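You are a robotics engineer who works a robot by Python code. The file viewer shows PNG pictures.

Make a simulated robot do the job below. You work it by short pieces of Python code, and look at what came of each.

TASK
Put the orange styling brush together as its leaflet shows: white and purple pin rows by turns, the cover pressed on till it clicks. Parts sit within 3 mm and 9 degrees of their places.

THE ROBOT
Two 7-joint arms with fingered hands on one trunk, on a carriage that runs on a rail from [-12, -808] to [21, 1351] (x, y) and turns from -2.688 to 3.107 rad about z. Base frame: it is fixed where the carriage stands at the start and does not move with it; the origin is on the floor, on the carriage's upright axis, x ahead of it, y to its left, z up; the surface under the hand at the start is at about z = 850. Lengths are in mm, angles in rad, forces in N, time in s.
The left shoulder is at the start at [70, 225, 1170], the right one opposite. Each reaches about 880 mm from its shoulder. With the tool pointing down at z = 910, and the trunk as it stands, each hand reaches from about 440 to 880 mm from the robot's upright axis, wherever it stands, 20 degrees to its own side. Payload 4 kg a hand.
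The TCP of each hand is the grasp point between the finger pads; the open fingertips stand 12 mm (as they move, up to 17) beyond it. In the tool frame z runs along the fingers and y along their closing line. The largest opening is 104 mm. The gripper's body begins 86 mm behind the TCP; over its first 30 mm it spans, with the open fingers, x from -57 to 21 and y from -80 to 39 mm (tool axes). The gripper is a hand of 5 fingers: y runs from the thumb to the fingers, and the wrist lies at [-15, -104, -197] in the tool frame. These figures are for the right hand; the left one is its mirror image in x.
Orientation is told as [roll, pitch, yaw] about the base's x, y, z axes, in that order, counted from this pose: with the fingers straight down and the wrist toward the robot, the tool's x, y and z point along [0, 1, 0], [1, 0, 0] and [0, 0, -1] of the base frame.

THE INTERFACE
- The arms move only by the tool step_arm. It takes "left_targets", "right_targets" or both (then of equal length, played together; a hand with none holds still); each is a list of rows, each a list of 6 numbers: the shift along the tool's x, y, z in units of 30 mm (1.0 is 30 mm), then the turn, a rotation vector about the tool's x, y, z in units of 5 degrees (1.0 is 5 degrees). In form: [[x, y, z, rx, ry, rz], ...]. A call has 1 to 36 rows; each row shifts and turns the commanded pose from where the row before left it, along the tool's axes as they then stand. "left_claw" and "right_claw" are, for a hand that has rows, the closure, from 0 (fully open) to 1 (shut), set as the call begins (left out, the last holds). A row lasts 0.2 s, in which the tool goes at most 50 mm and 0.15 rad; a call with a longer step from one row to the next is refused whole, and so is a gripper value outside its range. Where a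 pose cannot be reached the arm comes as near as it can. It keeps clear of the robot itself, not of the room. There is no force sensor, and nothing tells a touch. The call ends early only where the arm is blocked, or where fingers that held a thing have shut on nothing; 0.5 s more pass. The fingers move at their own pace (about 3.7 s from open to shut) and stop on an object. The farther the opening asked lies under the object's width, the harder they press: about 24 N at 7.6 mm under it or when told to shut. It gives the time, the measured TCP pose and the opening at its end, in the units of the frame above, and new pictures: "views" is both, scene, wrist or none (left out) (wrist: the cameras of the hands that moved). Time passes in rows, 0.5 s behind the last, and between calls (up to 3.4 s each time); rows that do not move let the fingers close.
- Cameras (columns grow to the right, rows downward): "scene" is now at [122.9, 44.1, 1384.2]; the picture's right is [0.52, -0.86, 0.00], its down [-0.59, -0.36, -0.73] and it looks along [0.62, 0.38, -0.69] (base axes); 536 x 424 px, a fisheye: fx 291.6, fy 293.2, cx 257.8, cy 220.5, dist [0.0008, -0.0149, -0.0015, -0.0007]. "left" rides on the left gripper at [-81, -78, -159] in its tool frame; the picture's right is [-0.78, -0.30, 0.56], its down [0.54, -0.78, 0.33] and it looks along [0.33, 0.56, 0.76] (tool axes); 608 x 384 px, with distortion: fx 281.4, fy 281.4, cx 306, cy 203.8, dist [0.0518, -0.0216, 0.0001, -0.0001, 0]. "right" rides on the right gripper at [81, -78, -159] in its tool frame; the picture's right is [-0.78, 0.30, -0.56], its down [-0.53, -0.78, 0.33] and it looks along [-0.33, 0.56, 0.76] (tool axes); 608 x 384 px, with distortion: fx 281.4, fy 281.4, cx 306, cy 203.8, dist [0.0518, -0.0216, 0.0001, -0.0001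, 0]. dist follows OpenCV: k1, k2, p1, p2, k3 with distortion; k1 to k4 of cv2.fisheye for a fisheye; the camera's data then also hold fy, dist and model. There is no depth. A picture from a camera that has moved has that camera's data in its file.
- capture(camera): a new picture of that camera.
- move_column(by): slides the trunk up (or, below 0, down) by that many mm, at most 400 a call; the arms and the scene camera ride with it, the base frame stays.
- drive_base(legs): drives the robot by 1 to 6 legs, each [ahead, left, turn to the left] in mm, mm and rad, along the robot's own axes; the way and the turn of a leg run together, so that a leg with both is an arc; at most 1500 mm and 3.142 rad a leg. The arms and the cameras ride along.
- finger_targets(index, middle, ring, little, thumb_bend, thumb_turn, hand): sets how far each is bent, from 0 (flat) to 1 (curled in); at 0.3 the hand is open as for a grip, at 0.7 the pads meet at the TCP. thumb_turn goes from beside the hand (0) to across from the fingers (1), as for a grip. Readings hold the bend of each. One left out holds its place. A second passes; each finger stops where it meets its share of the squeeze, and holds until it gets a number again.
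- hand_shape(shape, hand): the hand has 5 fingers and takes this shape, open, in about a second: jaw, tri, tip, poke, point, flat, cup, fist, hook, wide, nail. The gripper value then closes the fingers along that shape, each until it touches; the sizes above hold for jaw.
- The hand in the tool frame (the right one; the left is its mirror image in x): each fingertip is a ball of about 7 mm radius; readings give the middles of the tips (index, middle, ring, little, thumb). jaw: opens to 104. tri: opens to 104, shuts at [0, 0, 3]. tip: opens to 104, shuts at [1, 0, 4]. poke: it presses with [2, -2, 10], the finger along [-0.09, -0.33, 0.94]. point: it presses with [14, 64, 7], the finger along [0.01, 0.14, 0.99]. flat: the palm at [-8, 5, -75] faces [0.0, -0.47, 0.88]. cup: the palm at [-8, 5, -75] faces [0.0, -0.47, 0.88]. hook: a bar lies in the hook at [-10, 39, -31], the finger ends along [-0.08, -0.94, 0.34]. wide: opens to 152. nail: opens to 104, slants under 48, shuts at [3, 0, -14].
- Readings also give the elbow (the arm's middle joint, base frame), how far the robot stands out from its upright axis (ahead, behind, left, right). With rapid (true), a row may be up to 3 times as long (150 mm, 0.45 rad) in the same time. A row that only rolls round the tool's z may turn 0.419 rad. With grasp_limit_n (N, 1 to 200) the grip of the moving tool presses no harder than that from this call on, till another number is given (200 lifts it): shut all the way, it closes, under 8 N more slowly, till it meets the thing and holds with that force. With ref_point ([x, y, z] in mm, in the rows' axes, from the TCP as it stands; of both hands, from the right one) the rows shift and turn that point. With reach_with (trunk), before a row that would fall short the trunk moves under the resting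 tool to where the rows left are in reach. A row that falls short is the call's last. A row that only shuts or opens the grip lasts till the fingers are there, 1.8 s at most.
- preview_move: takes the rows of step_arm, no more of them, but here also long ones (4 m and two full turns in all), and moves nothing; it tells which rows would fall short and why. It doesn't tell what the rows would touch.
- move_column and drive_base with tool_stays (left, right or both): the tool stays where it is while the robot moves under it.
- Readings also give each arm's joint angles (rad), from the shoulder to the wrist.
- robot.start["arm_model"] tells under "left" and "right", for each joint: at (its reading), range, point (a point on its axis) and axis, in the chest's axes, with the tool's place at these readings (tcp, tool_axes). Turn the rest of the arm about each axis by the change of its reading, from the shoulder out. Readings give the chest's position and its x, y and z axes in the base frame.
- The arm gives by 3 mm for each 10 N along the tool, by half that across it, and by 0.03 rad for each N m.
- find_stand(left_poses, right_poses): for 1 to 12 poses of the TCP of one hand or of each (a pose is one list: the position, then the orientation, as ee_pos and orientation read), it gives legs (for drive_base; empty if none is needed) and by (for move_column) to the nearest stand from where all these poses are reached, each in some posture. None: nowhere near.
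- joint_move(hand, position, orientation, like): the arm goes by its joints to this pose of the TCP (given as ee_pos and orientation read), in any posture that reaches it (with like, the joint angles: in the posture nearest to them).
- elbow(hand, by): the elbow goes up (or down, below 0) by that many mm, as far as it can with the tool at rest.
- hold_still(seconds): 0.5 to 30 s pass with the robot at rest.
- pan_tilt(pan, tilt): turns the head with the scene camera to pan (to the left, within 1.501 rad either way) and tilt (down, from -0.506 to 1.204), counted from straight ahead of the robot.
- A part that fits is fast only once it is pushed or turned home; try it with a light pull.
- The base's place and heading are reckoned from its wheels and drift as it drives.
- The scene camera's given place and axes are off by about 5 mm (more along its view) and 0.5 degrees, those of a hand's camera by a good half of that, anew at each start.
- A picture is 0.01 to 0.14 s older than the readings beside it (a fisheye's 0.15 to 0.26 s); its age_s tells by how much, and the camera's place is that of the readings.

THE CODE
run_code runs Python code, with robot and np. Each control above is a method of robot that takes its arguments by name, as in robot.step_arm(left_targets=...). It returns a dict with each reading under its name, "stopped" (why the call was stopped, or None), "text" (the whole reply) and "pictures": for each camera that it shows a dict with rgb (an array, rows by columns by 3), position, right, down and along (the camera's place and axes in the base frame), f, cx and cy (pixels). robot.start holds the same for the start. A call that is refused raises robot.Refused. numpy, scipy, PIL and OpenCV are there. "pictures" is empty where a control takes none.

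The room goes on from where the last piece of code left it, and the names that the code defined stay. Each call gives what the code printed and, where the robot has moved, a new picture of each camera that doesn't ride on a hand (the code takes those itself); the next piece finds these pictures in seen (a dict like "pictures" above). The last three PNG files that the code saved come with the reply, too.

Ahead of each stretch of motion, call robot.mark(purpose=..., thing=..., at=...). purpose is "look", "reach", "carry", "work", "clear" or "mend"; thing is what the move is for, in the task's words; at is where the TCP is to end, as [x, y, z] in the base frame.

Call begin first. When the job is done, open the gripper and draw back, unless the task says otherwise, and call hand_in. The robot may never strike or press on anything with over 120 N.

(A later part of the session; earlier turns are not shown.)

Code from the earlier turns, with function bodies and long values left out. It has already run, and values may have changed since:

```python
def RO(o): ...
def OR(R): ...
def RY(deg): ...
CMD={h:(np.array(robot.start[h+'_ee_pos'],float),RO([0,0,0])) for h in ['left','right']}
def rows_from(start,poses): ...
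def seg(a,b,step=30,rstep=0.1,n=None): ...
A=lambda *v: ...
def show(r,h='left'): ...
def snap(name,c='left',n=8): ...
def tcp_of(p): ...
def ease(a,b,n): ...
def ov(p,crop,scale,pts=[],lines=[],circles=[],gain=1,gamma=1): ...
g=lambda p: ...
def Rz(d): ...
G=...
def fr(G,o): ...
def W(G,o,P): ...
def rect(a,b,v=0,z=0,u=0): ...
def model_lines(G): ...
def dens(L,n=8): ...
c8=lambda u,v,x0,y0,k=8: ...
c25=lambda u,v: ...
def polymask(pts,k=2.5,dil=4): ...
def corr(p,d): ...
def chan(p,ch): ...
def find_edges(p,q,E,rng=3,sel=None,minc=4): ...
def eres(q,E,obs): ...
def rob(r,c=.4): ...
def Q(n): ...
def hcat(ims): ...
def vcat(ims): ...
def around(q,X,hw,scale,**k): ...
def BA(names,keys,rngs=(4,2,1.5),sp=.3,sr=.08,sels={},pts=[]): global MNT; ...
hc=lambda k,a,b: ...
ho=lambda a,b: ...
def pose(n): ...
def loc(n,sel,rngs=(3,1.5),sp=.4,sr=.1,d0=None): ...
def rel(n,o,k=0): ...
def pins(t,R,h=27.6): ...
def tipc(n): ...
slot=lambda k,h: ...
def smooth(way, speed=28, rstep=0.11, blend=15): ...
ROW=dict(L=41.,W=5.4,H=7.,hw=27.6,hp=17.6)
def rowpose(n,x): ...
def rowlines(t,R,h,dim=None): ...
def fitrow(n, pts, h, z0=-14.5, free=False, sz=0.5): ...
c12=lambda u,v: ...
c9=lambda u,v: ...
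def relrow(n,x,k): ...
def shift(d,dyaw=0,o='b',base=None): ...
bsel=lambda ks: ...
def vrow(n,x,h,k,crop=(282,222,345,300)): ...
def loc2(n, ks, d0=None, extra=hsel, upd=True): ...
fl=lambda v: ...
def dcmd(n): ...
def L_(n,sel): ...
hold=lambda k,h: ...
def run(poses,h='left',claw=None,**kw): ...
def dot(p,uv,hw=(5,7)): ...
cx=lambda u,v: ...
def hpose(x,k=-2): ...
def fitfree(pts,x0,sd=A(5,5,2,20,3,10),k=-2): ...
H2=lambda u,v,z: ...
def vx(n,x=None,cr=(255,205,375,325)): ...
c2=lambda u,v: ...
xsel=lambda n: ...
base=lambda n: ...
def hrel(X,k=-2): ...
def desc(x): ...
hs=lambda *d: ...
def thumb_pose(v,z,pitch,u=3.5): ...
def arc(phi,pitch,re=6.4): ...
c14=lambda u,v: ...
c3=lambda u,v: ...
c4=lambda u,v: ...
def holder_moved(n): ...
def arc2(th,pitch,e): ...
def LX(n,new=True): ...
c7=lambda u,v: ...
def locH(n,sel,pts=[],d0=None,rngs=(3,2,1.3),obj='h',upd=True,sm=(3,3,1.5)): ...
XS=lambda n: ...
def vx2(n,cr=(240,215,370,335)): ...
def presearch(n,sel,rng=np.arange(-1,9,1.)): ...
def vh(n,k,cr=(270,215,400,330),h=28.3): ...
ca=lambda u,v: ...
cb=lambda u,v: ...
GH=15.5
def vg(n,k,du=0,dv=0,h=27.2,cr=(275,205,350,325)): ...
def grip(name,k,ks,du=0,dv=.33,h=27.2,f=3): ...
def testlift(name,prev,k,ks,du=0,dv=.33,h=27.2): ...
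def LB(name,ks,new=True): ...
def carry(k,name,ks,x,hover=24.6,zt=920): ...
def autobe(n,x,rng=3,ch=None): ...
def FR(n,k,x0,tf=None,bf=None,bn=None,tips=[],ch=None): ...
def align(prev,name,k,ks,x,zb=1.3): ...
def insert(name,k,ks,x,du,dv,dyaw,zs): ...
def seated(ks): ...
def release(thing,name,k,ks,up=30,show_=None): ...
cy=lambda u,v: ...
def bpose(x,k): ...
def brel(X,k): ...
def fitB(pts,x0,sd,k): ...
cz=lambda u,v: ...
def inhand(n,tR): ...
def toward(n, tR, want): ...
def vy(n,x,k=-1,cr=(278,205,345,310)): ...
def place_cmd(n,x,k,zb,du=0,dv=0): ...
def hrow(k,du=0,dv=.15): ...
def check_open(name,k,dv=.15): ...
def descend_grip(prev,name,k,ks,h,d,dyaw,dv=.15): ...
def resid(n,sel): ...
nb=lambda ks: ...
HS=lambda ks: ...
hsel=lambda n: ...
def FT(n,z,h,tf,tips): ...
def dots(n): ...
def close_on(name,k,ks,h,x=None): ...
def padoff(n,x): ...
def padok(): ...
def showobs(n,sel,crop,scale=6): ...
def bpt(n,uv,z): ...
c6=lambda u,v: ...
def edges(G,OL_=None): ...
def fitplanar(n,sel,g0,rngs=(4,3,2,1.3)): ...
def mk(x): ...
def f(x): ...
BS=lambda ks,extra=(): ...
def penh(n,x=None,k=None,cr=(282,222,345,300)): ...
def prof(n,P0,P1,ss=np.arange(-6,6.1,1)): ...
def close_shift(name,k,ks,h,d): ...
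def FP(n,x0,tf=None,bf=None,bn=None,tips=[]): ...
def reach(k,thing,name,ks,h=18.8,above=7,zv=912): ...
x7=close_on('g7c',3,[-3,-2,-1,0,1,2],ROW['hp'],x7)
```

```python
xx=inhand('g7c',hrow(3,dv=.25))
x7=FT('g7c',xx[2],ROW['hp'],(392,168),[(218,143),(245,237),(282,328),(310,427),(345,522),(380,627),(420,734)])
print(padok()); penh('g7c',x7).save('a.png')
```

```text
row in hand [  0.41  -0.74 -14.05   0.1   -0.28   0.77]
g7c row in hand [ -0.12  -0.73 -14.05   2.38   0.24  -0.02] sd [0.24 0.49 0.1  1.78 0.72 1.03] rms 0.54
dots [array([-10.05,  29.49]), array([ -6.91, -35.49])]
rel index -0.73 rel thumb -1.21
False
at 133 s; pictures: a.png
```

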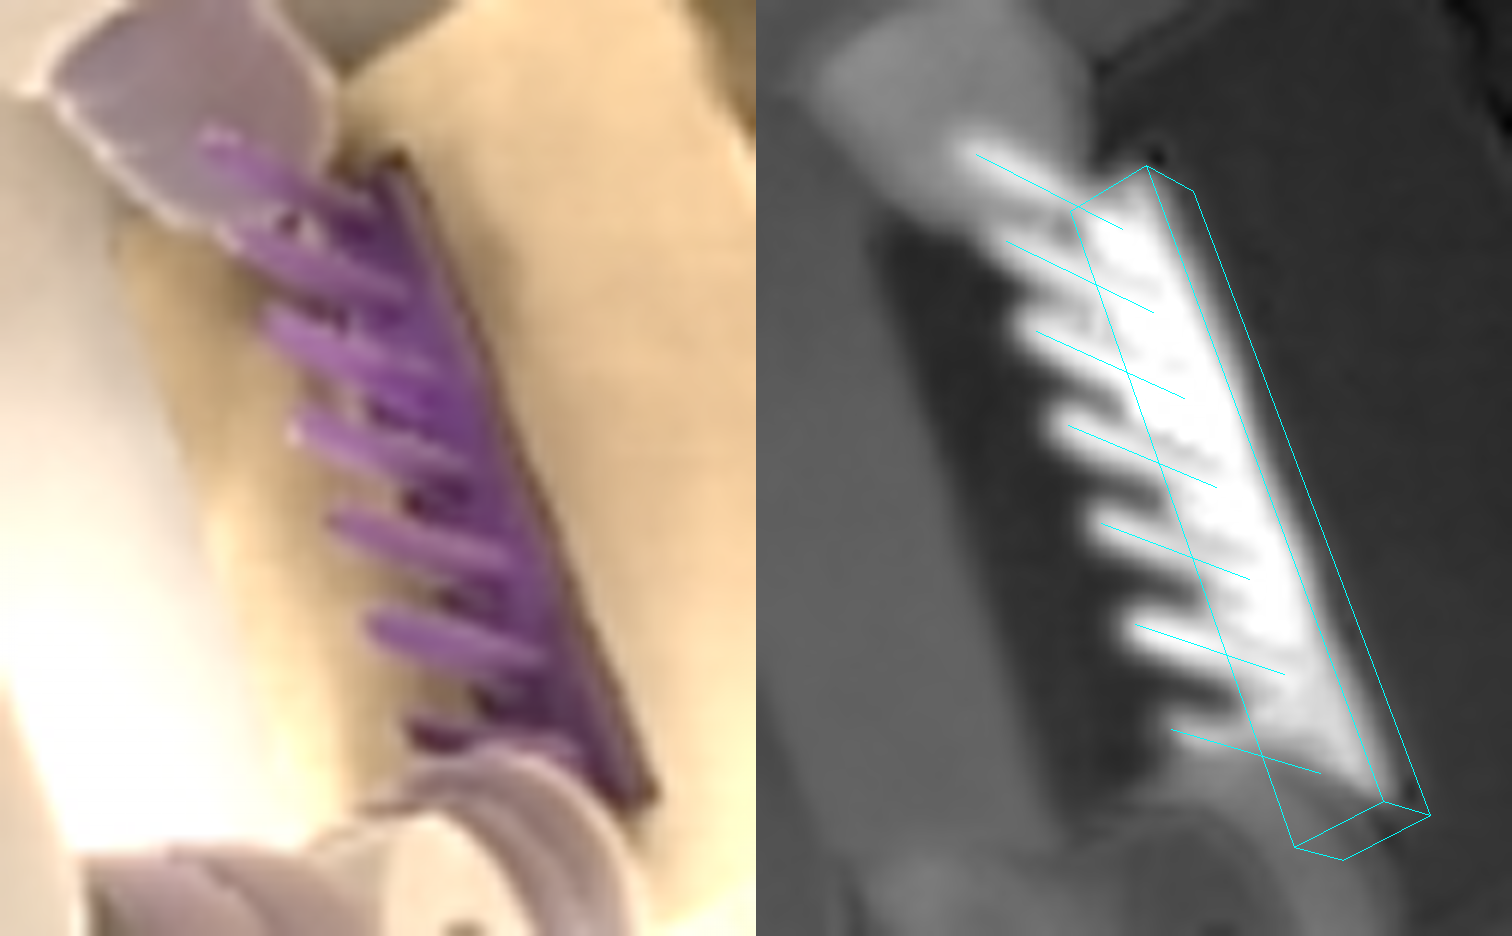

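```python
robot.mark(purpose='mend',thing='third purple pin row',at=fl(shift([-.2,-1,-.3],o='h')[0]))
s=shift([-.2,-.95,-.3],o='h')
run([CMD['left'],CMD['left'],s,s],claw=.56)
snap('g7e'); locH('g7e',HS([-3,-2,-1,0,1,2]),sm=(.3,.3,.15)); x7,ei,et=check_open('g7e',3,.25); vg('g7e',3,0,.25,18.8).save('a.png')
```

```text
t 134.6 stopped None | pos [691.3, 510.3, 875.1] cmd [690.53 510.37 874.99] | ori [  0.     0.46 -28.13] cmd [  0.     0.   -27.95] | gap 45.9
   tips [[0.4, 28.8, 4.4], [8.4, -3.7, -47.8], [24.9, -6.4, -55.2], [36.7, -8.6, -62.0], [-0.1, -31.4, 3.8]] bend [0.52, 0.93, 0.95, 0.96, 0.52, 1.0] chest [-0.1, -0.1, 1169.2]
g7e 479 med 0.3 h moved [ 0.03 -0.04  0.  ] 0.01 tcp-cmd [0.11 0.47 0.46]
row in hand [  0.1    0.77 -13.06   0.1   -0.37   0.72]
dots [array([-9.97, 34.73]), array([ -6.66, -38.88])]
row rel index 1.38 rel thumb 0.24
at 135 s; pictures: scene, a.png
```

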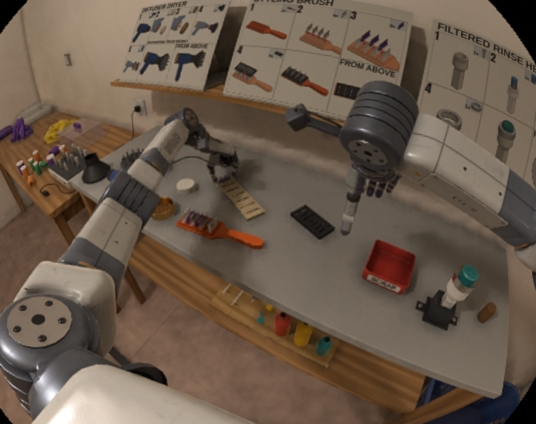

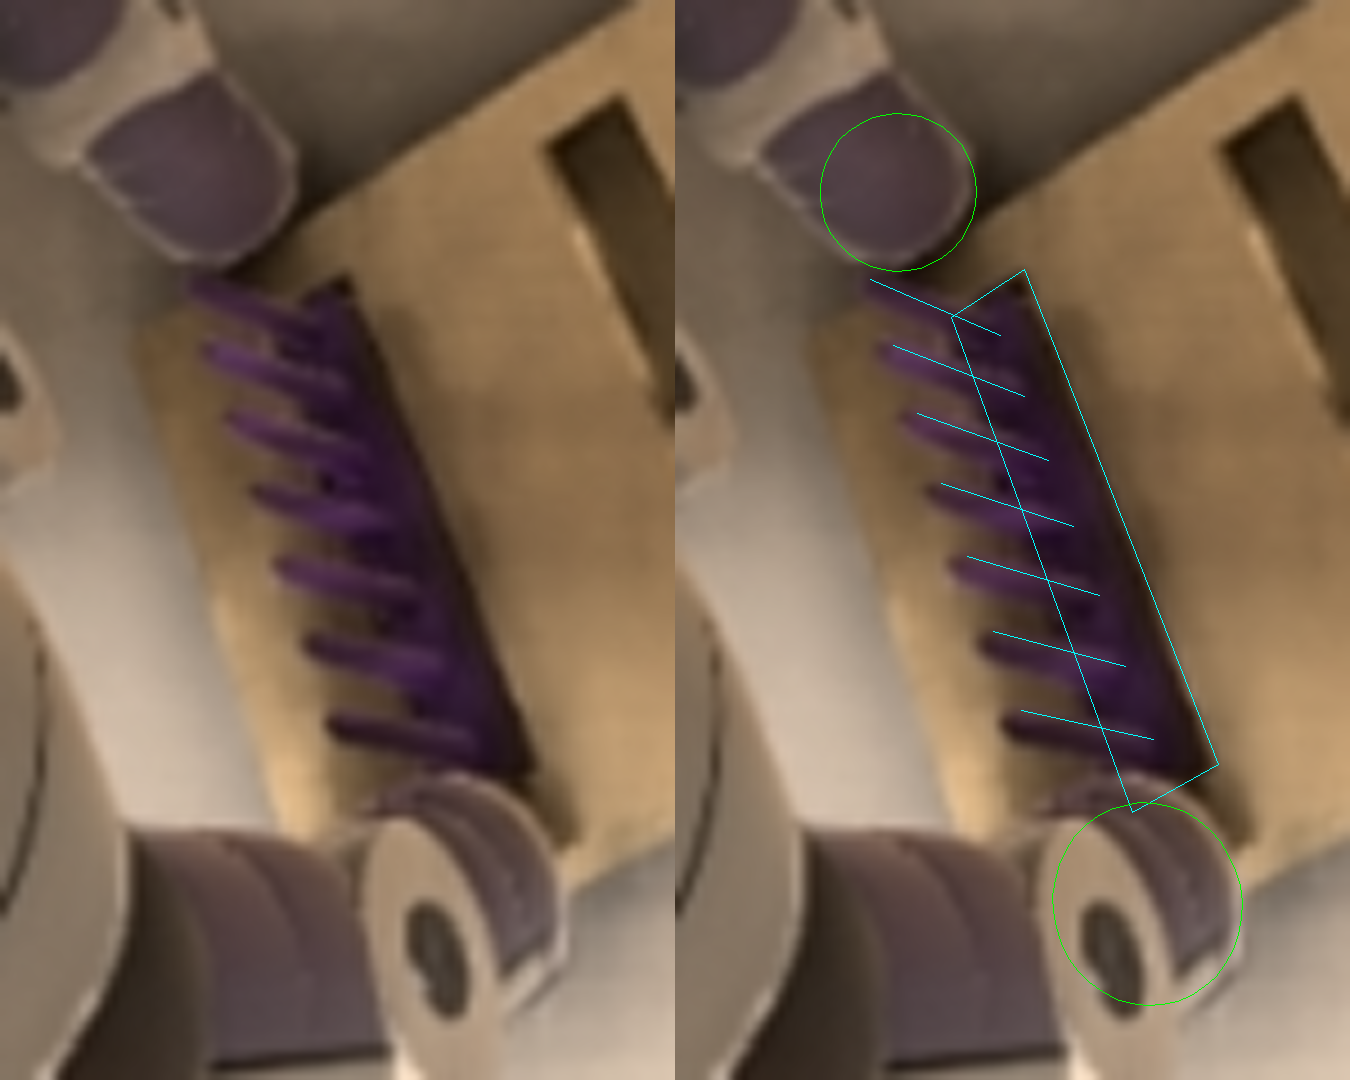

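```python
x7=close_on('g7f',3,[-3,-2,-1,0,1,2],ROW['hp'])
penh('g7f',x7).save('a.png')
```

```text
t 135.9 stopped None | pos [691.2, 510.4, 875.1] cmd [690.53 510.37 874.99] | ori [  0.     0.46 -28.13] cmd [  0.     0.   -27.95] | gap 37.2
   tips [[-0.8, 24.7, 3.5], [8.8, -3.6, -50.9], [25.3, -7.1, -58.1], [35.9, -8.0, -63.5], [0.4, -25.7, 3.2]] bend [0.56, 0.95, 0.97, 0.98, 0.56, 1.0] chest [-0.1, -0.1, 1169.2]
g7f 482 med 0.3 h moved [ 0.04 -0.04  0.  ] 0.0 tcp-cmd [0.09 0.49 0.56]
row in hand [  0.16   0.61 -13.16   0.06  -0.36   0.72]
dots [array([-9.79, 31.  ]), array([ -6.8 , -34.75])]
at 136 s; pictures: scene, a.png
```

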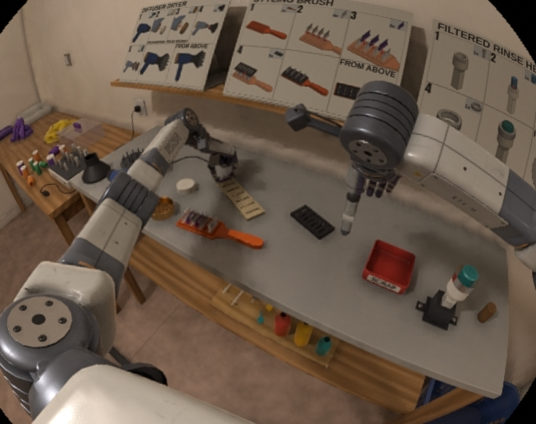

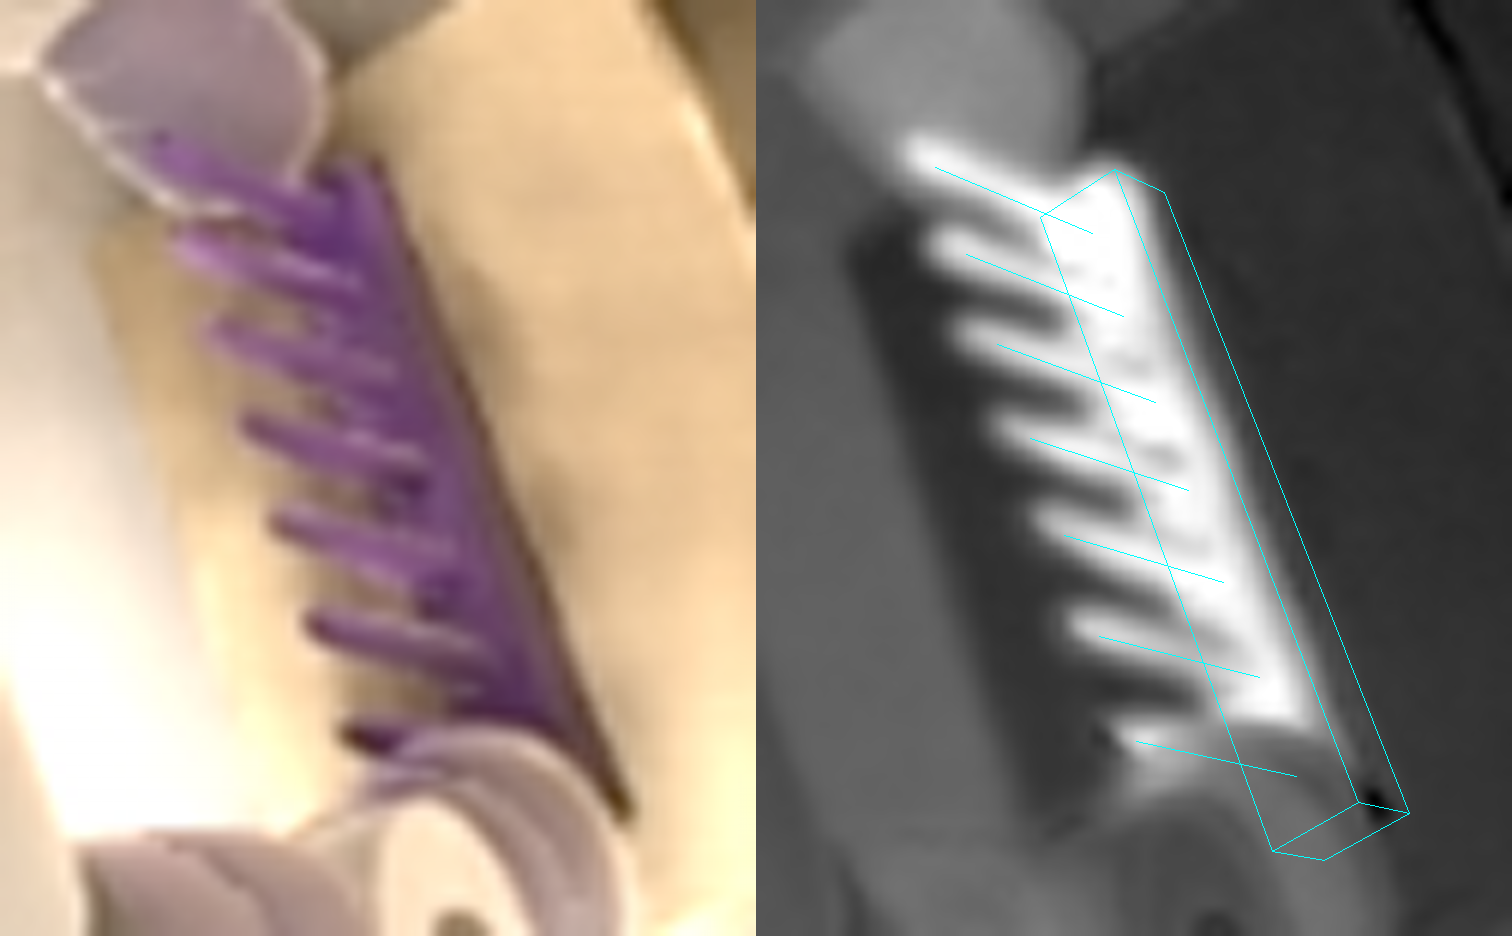

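```python
x7=FT('g7f',x7[2],ROW['hp'],(352,165),[(165,154),(190,245),(221,333),(257,427),(287,522),(322,626),(358,737)])
print(padok())
```

```text
g7f row in hand [  1.02   1.27 -13.15  -0.81   0.53   0.32] sd [0.22 0.47 0.1  1.76 0.73 1.  ] rms 0.43
dots [array([-9.79, 31.  ]), array([ -6.8 , -34.75])]
rel index 1.7 rel thumb 1.15
False
at 136 s; pictures: none, as the robot has not moved
```

```python
s=shift([.3,.75,0],o='h')
robot.mark(purpose='mend',thing='third purple pin row',at=fl(s[0]))
run([CMD['left'],CMD['left'],s,s],claw=.575)
snap('g7g'); locH('g7g',HS([-3,-2,-1,0,1,2]),sm=(.3,.3,.15)); x7,ei,et=check_open('g7g',3,.7); penh('g7g',x7).save('a.png')
```

```text
t 137.5 stopped None | pos [691.2, 510.3, 875.1] cmd [691.14 510.9  874.99] | ori [  0.     0.46 -28.13] cmd [  0.     0.   -27.95] | gap 44.0
   tips [[0.0, 29.1, 3.8], [6.8, -3.8, -47.8], [24.5, -6.7, -54.7], [36.3, -7.4, -61.5], [1.0, -30.3, 3.0]] bend [0.53, 0.93, 0.95, 0.96, 0.53, 1.0] chest [-0.1, -0.1, 1169.2]
g7g 481 med 0.29 h moved [0.07 0.06 0.  ] 0.01 tcp-cmd [-0.44 -0.08  0.55]
row in hand [  0.12   1.23 -13.14   0.08  -0.37   0.73]
dots [array([-9.54, 34.13]), array([ -6.53, -38.13])]
row rel index 1.41 rel thumb 0.57
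at 138 s; pictures: scene, a.png
```

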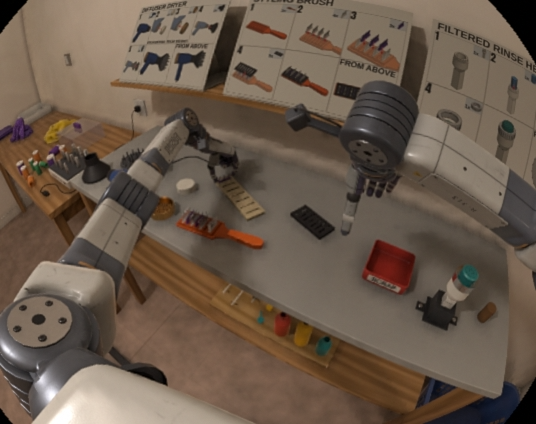

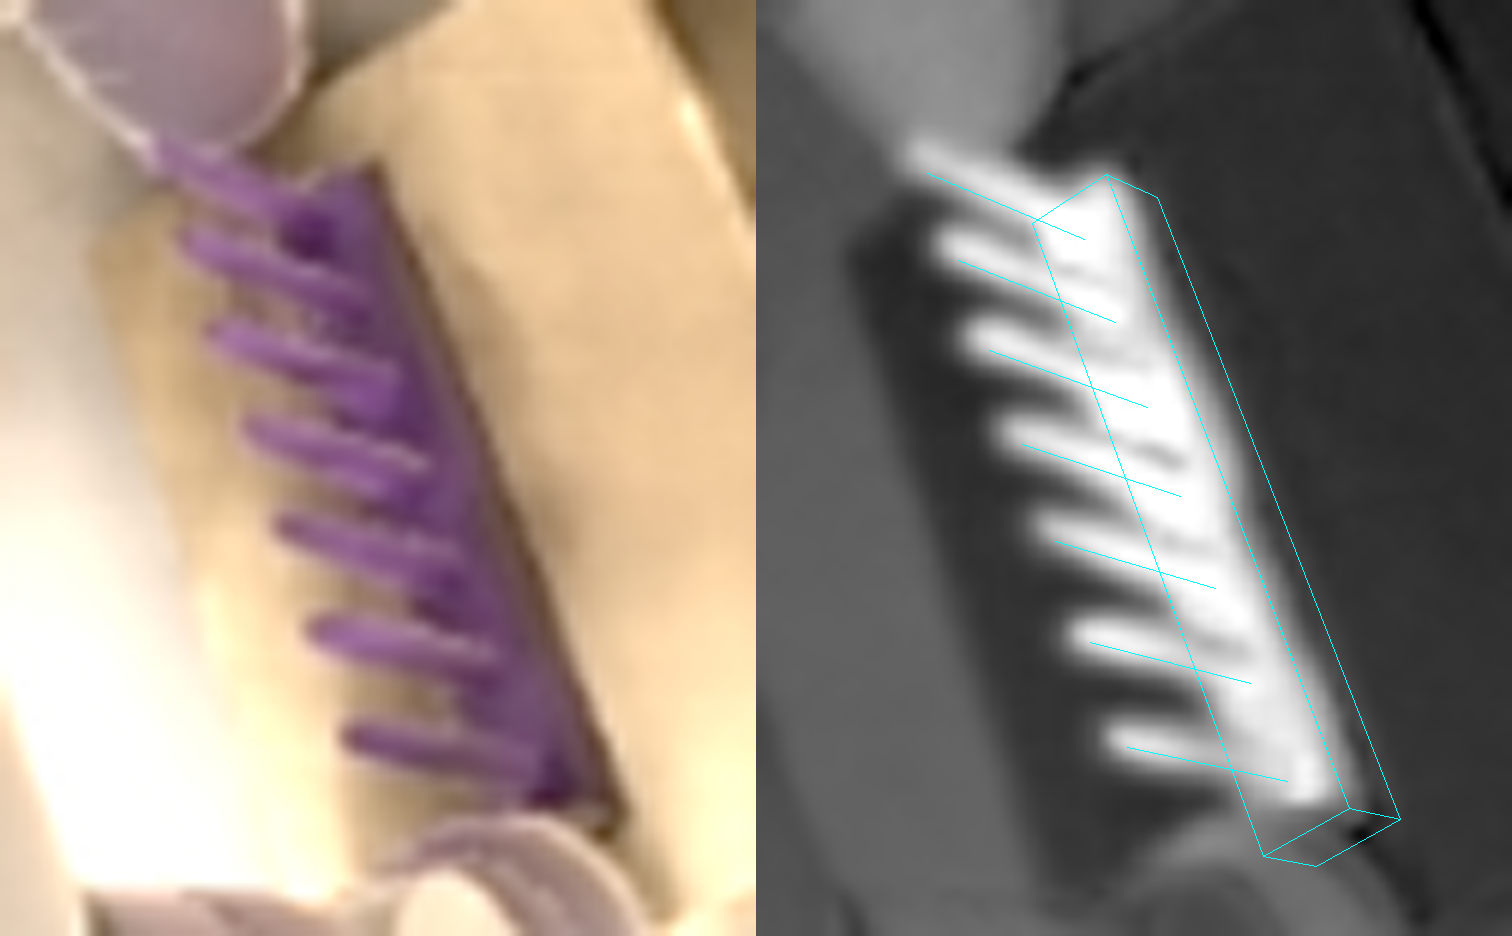

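```python
run([shift([0,.3,0],o='h')])
snap('g7h'); locH('g7h',HS([-3,-2,-1,0,1,2]),sm=(.3,.3,.15)); x7,ei,et=check_open('g7h',3,.8); x7[0]+=.8; penh('g7h',x7).save('a.png')
```

```text
t 137.9 stopped None | pos [690.3, 512.1, 875.4] cmd [691.28 511.17 874.99] | ori [ -0.06   0.29 -27.85] cmd [  0.     0.   -27.95] | gap 44.0
   tips [[0.0, 29.1, 3.8], [6.8, -3.8, -47.8], [24.5, -6.7, -54.7], [36.3, -7.4, -61.5], [1.0, -30.3, 3.0]] bend [0.53, 0.93, 0.95, 0.96, 0.53, 1.0] chest [-0.1, -0.1, 1169.2]
g7h 484 med 0.33 h moved [-0.   -0.03  0.  ] 0.04 tcp-cmd [0.31 0.26 1.14]
row in hand [ -0.47   0.39 -13.74   0.22  -0.23   0.8 ]
dots [array([-9.58, 34.1 ]), array([ -6.53, -38.14])]
row rel index 0.63 rel thumb -0.29
at 138 s; pictures: scene, a.png
```

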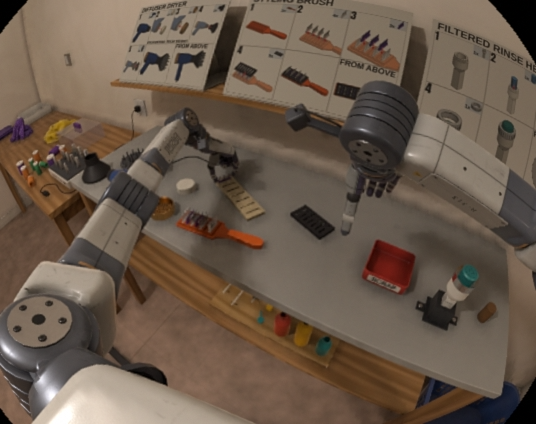

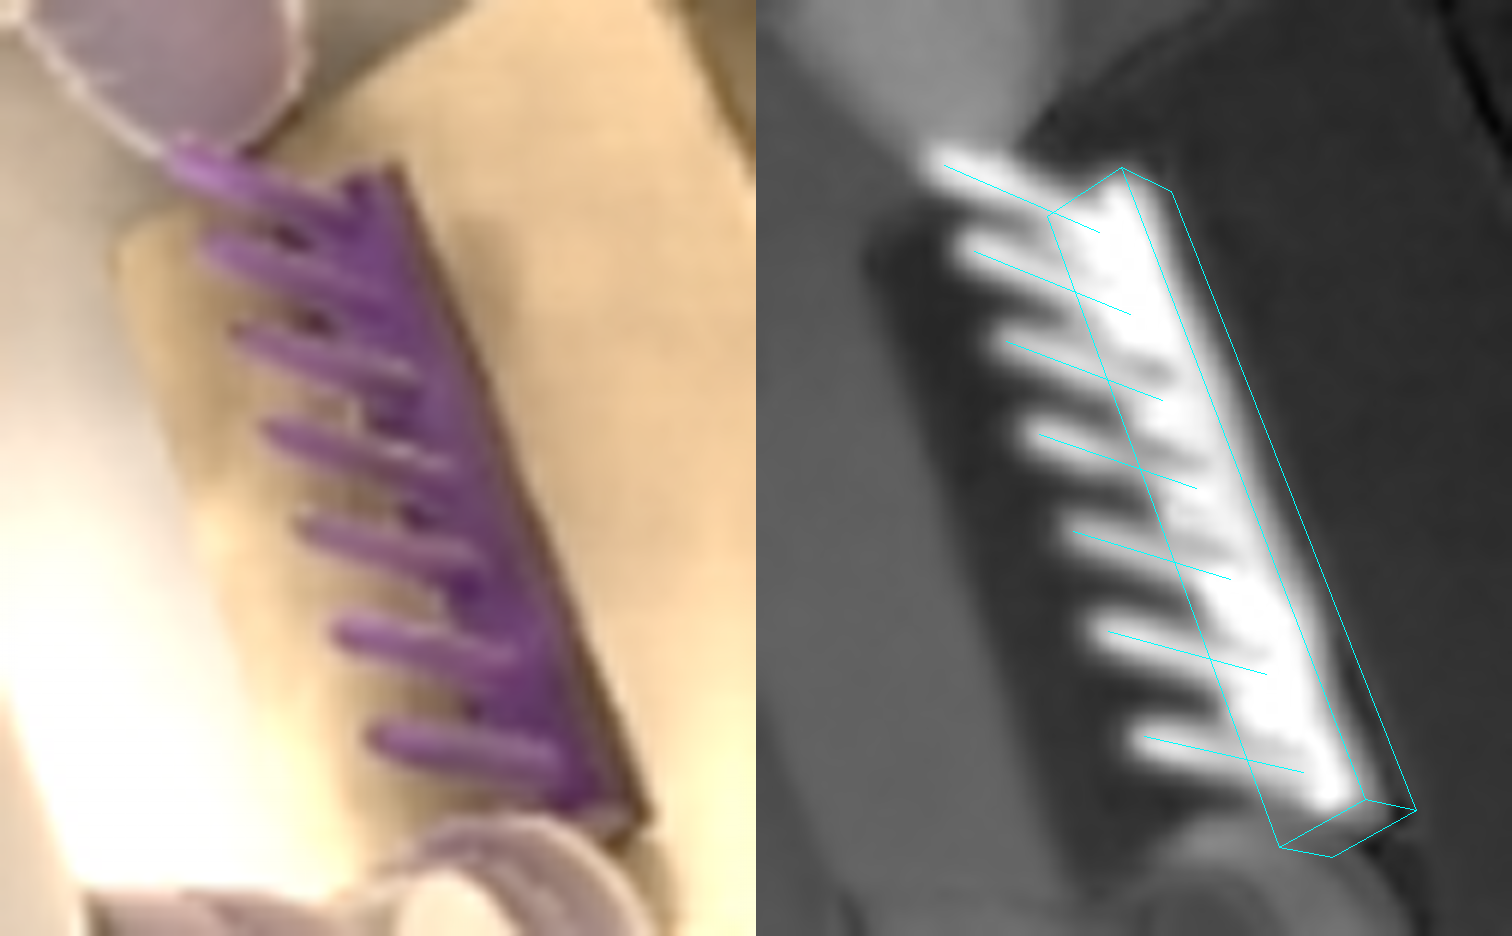

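```python
x7=close_on('g7i',3,[-3,-2,-1,0,1,2],ROW['hp'],x7)
penh('g7i',x7).save('a.png'); padoff('g7i',x7)
```

```text
t 139.1 stopped None | pos [690.3, 513.3, 877.3] cmd [691.28 511.17 874.99] | ori [  0.     0.46 -28.02] cmd [  0.     0.   -27.95] | gap 34.9
   tips [[0.0, 25.1, 4.5], [7.8, -3.8, -49.4], [25.0, -7.2, -57.4], [36.7, -7.6, -63.9], [-0.7, -25.6, 2.2]] bend [0.55, 0.95, 0.97, 0.98, 0.57, 1.0] chest [-0.2, -0.1, 1169.2]
g7i 484 med 0.35 h moved [ 0.09 -0.06  0.  ] -0.03 tcp-cmd [-0.17  0.75  1.49]
dots [array([-10.33,  30.72]), array([ -7.32, -34.03])]
dots [array([-10.33,  30.72]), array([ -7.32, -34.03])]
rel index 1.34 rel thumb 0.45
at 139 s; pictures: scene, a.png
```

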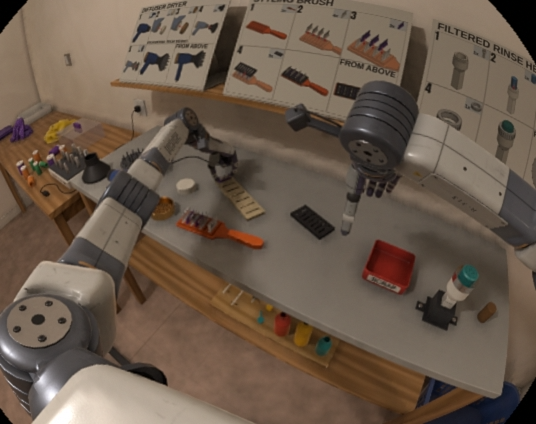

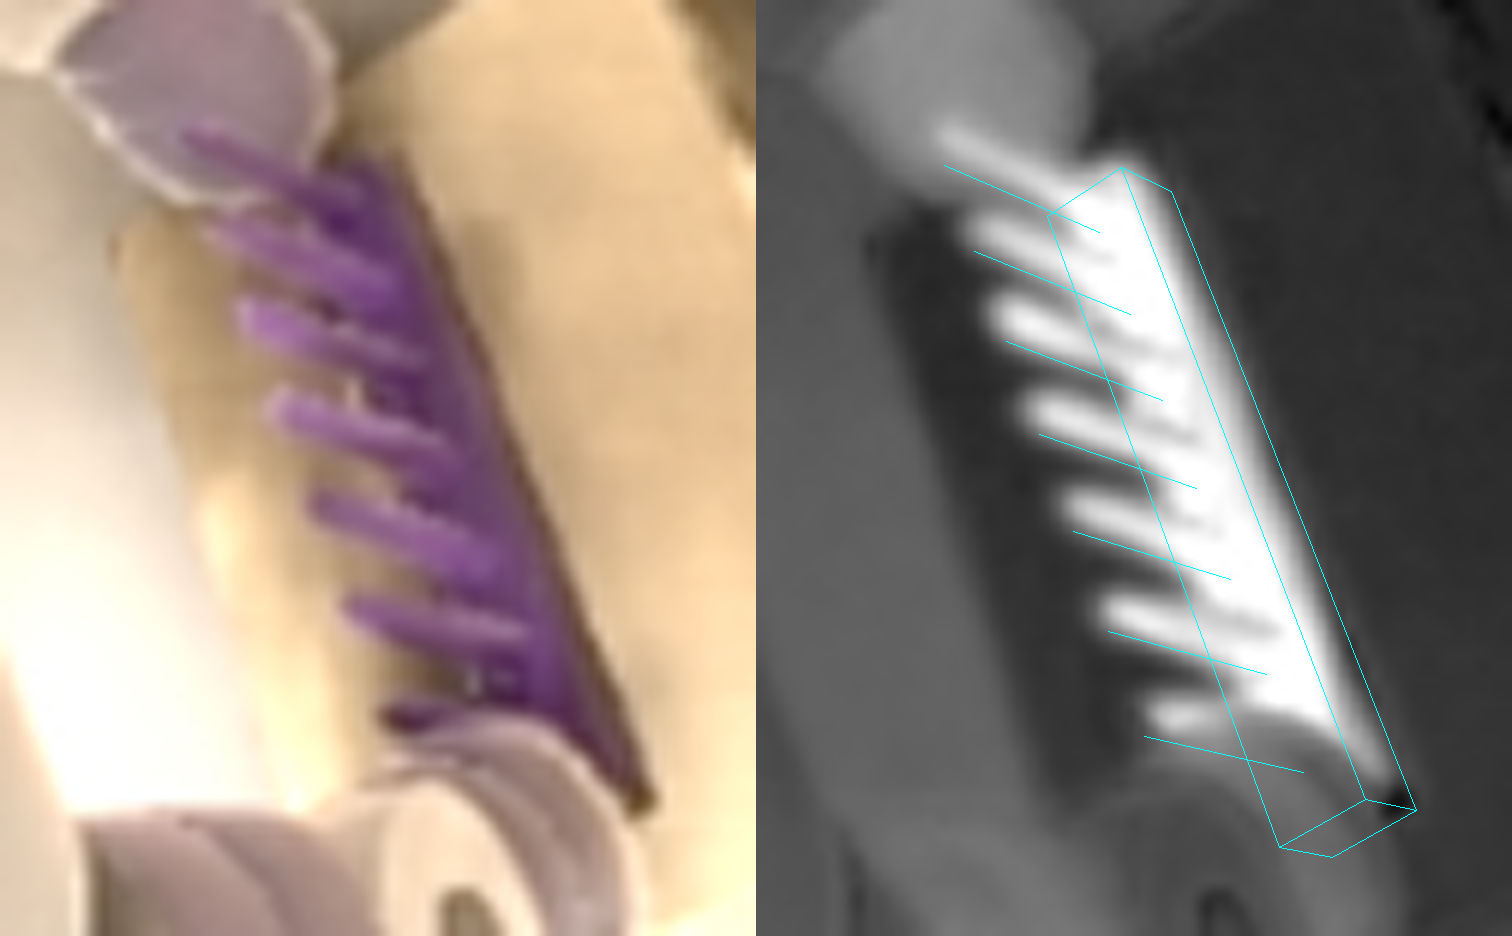

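```python
xx=inhand('g7i',hrow(3,dv=.25))
x7=FT('g7i',xx[2],ROW['hp'],(376,152),[(197,140),(226,229),(254,317),(288,410),(324,507),(358,610),(397,716)])
print(padok())
if padok():
    robot.mark(purpose='carry',thing='third purple pin row',at=fl(slot(-2,-x7[2])))
    run([shift([-.3,0,1],o='h'),shift([-.6,0,2.5],o='h')]); snap('g7j'); locH('g7j',HS([-3,-2,-1,0,1,2]),sm=(.3,.3,.15)); dots('g7j')
    penh('g7j',x7).save('a.png')
```

```text
row in hand [  0.34  -0.45 -14.09   0.11  -0.35   0.78]
g7i row in hand [  1.34  -0.28 -14.08   0.34   0.2    0.45] sd [0.21 0.45 0.1  1.64 0.69 0.93] rms 0.33
dots [array([-10.33,  30.72]), array([ -7.32, -34.03])]
rel index 0.54 rel thumb -0.12
True
t 139.8 stopped None | pos [690.1, 514.4, 878.2] cmd [690.74 511.45 877.49] | ori [  0.06   0.46 -27.9 ] cmd [  0.     0.   -27.95] | gap 37.1
   tips [[0.0, 25.1, 4.5], [8.5, -3.4, -50.8], [24.6, -6.3, -58.5], [37.1, -7.7, -64.2], [-0.7, -25.6, 2.2]] bend [0.56, 0.96, 0.97, 0.98, 0.56, 1.0] chest [-0.1, -0.1, 1169.2]
g7j 475 med 0.33 h moved [ 0.1  -0.12  0.  ] -0.03 tcp-cmd [-0.02  1.2   1.03]
dots [array([-9.96, 30.89]), array([ -7.12, -34.48])]
at 140 s; pictures: scene, a.png
```

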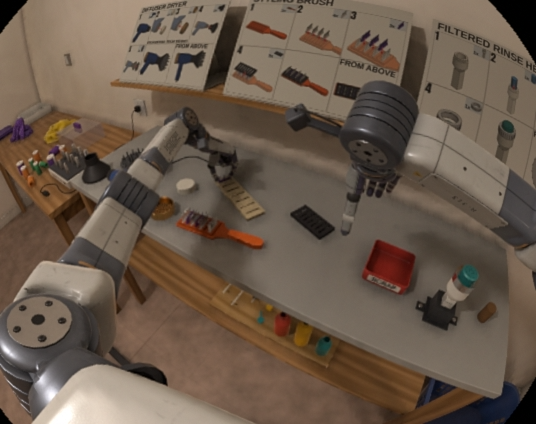

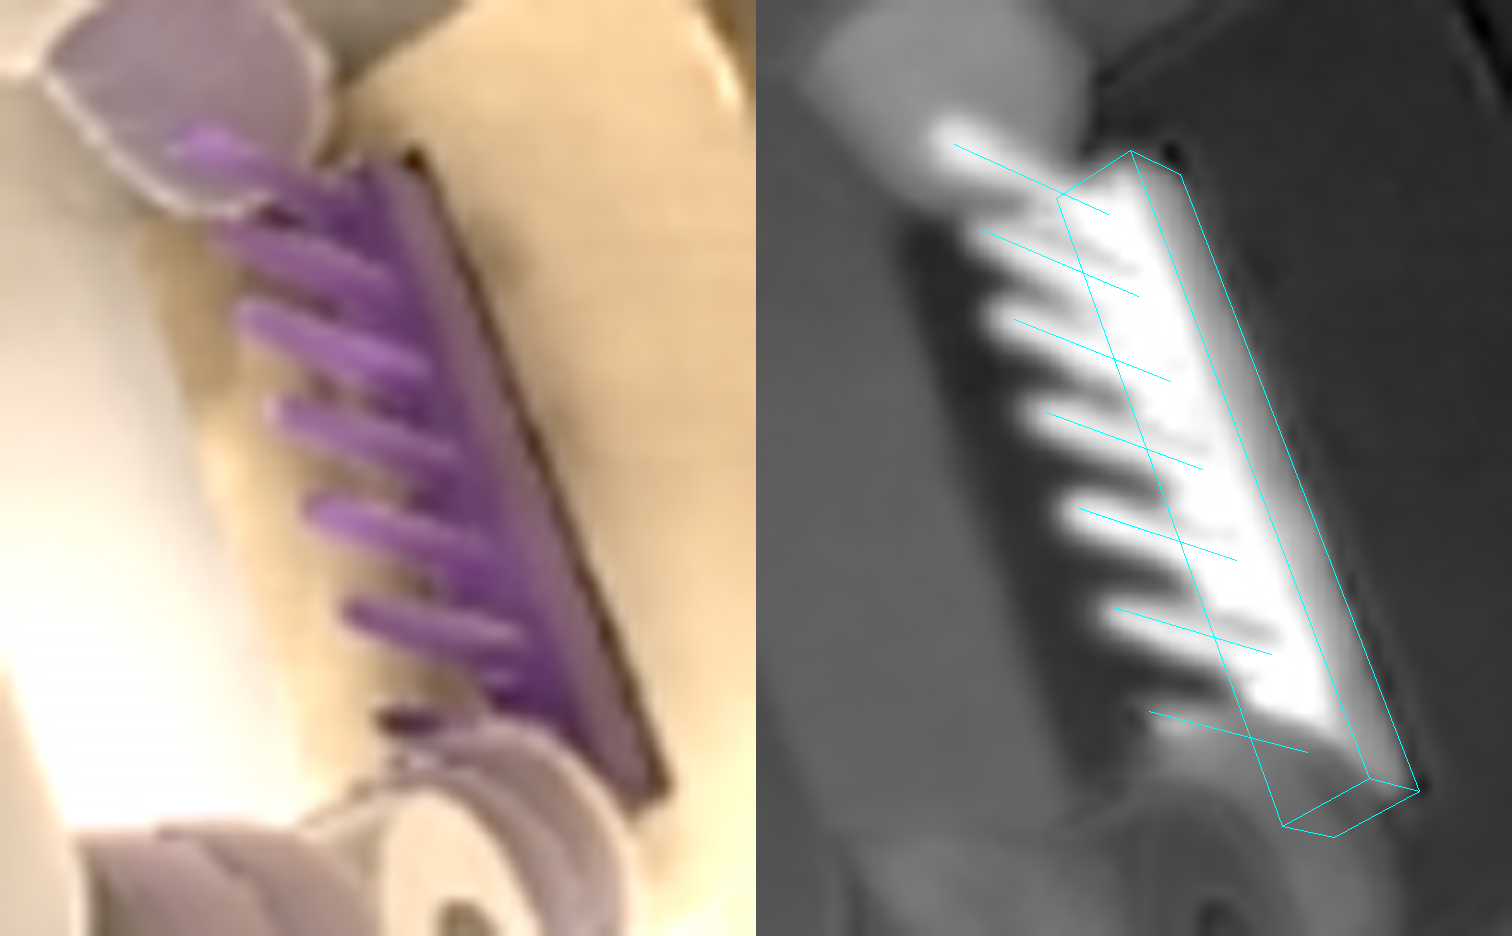

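```python
x7=FP('g7j',x7,tf=(376,157),bn=(658,787),tips=[(194,142),(225,231),(253,319),(286,412),(321,512),(356,612),(392,719)])
carry(-2,'b7',[],x7,hover=-x7[2]+10,zt=924); penh('b7',x7).save('b.png'); relrow('b7',x7,-2)
```

```text
g7j row in hand [  1.37  -0.08 -14.09   0.27   0.09   0.25] sd [0.27 0.25 0.15 0.97 0.88 0.72] rms 0.52
dots [array([-9.96, 30.89]), array([ -7.12, -34.48])]
rel index 0.31 rel thumb -0.05
t 144.1 stopped None | pos [505.4, 431.9, 887.5] cmd [506.01 430.68 886.95] | ori [0.17 0.23 5.96] cmd [0.   0.   6.14] | gap 35.4
   tips [[0.1, 23.6, 3.5], [8.5, -3.4, -50.8], [24.6, -6.3, -58.5], [37.1, -7.7, -64.2], [0.5, -24.8, 2.9]] bend [0.56, 0.96, 0.97, 0.98, 0.57, 1.0] chest [-0.1, -0.1, 1169.5]
b7 415 med 0.11 b moved [ 0.16 -0.62  0.  ] 0.1 tcp-cmd [1.18 0.73 0.36]
rel to b -2 [-0.54  1.23 23.56] [-0.04  0.12 -0.21]
dots [array([-9.75, 30.65]), array([ -6.48, -34.3 ])]
row bottom centre rel slot [0.78 1.15 3.46] angles [0.22 0.21 0.04]
at 144 s; pictures: scene, a.png, b.png
```

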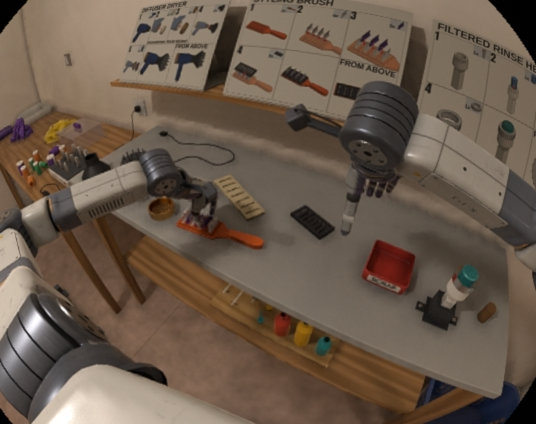

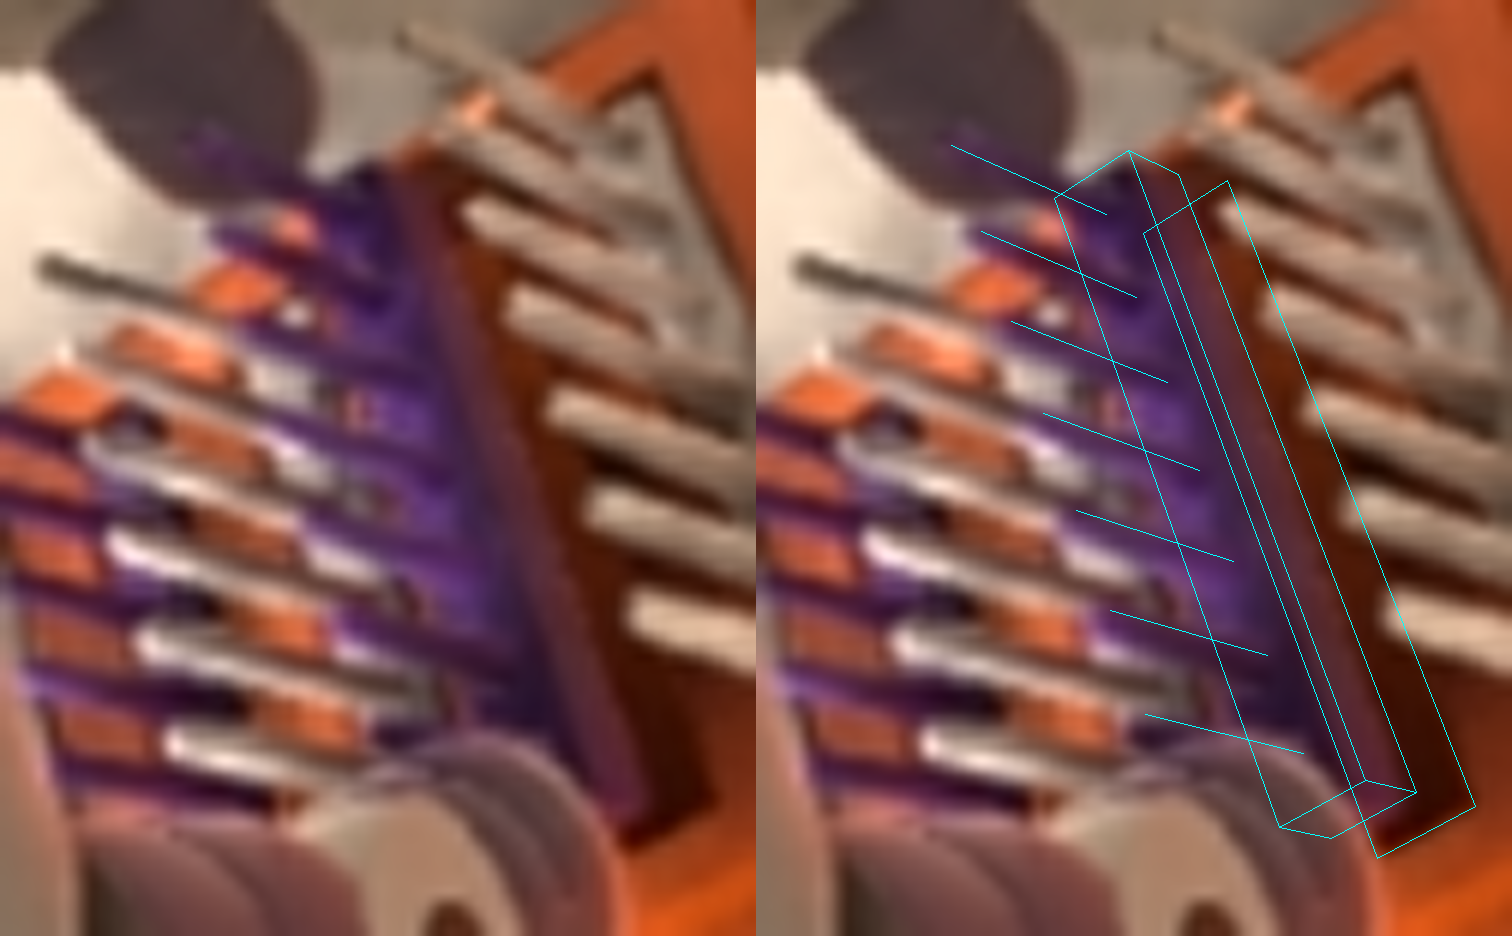

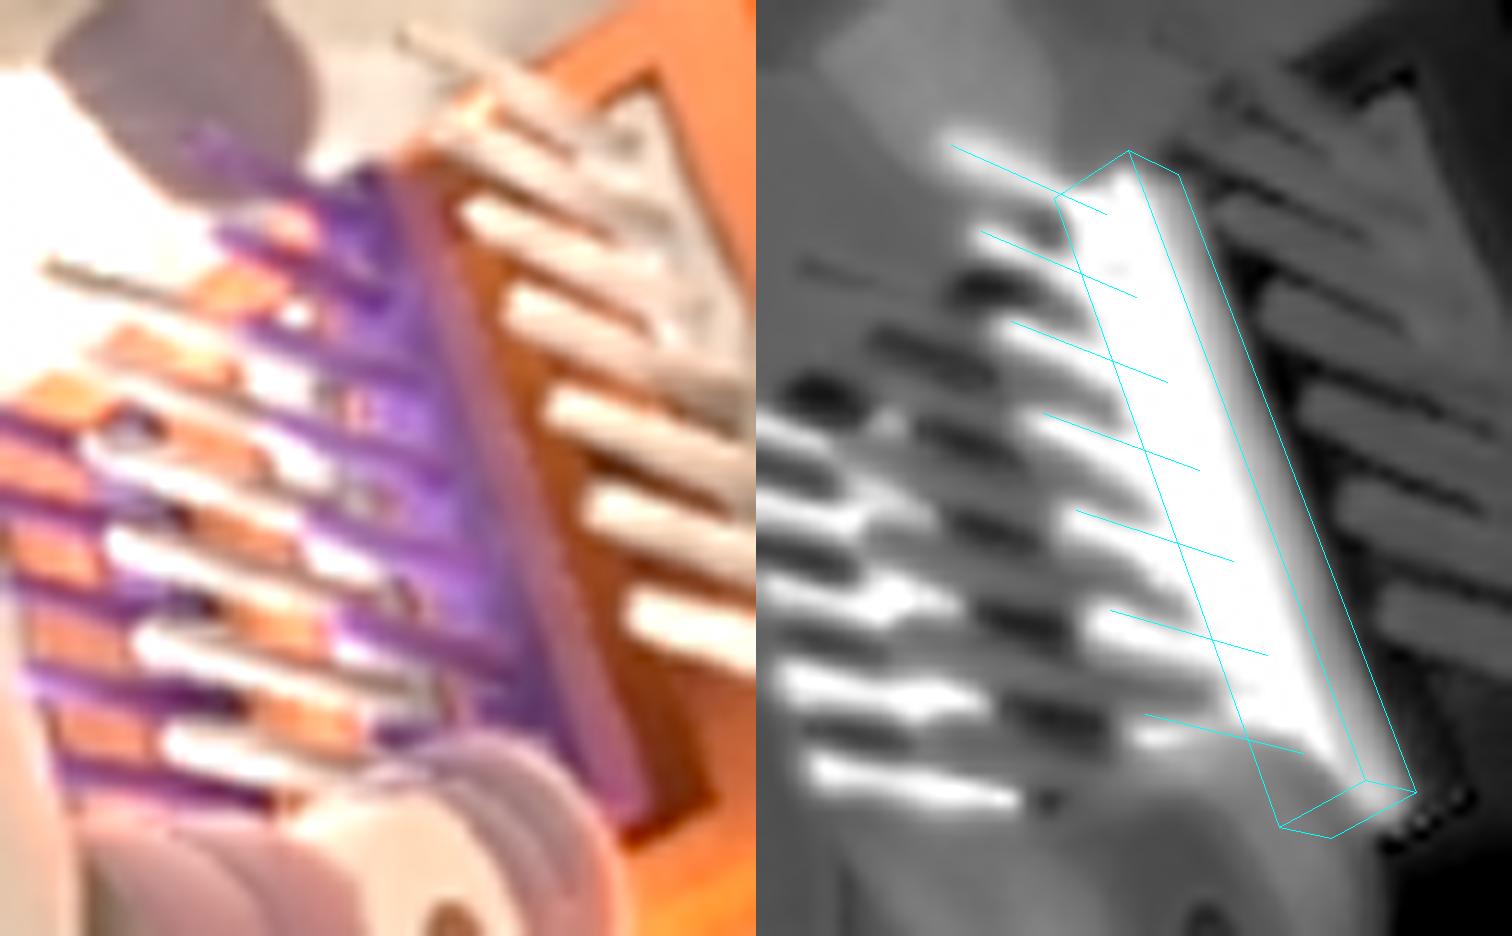

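```python
x7=FP('b7',x7,tf=(372,161),bn=(648,803),tips=[(195,149),(226,238),(252,329),(287,422),(319,521),(350,622),(386,732)])
c,e=relrow('b7',x7,-2)
insert('b7b',-2,[],x7,-c[0]*.8,-c[1]*.9,-e[2],(-1,-1.9)); penh('b7b',x7).save('b.png')
```

```text
b7 row in hand [  1.05   0.52 -14.1    1.28  -0.24  -0.57] sd [0.2  0.21 0.15 0.83 0.69 0.59] rms 0.33
dots [array([-9.75, 30.65]), array([ -6.48, -34.3 ])]
rel index 0.24 rel thumb -0.0
row bottom centre rel slot [0.49 1.86 3.45] angles [ 1.24 -0.12 -0.78]
t 145.0 stopped None | pos [505.7, 428.9, 885.3] cmd [505.8  428.97 885.05] | ori [0.11 0.23 7.05] cmd [0.   0.   6.93] | gap 35.4
   tips [[-0.1, 25.1, 3.8], [8.5, -3.4, -50.8], [24.6, -6.3, -58.5], [37.1, -7.7, -64.2], [0.5, -24.8, 2.9]] bend [0.56, 0.96, 0.97, 0.98, 0.57, 1.0] chest [-0.1, -0.0, 1169.5]
b7b 408 med 0.11 b moved [0.11 0.01 0.  ] -0.04 tcp-cmd [ 1.16 -0.72 -0.5 ]
dots [array([-9.69, 30.52]), array([ -6.61, -34.14])]
row bottom centre rel slot [-0.16 -1.26  0.69] angles [ 1.2  -0.17  0.19]
at 145 s; pictures: scene, a.png, b.png
```

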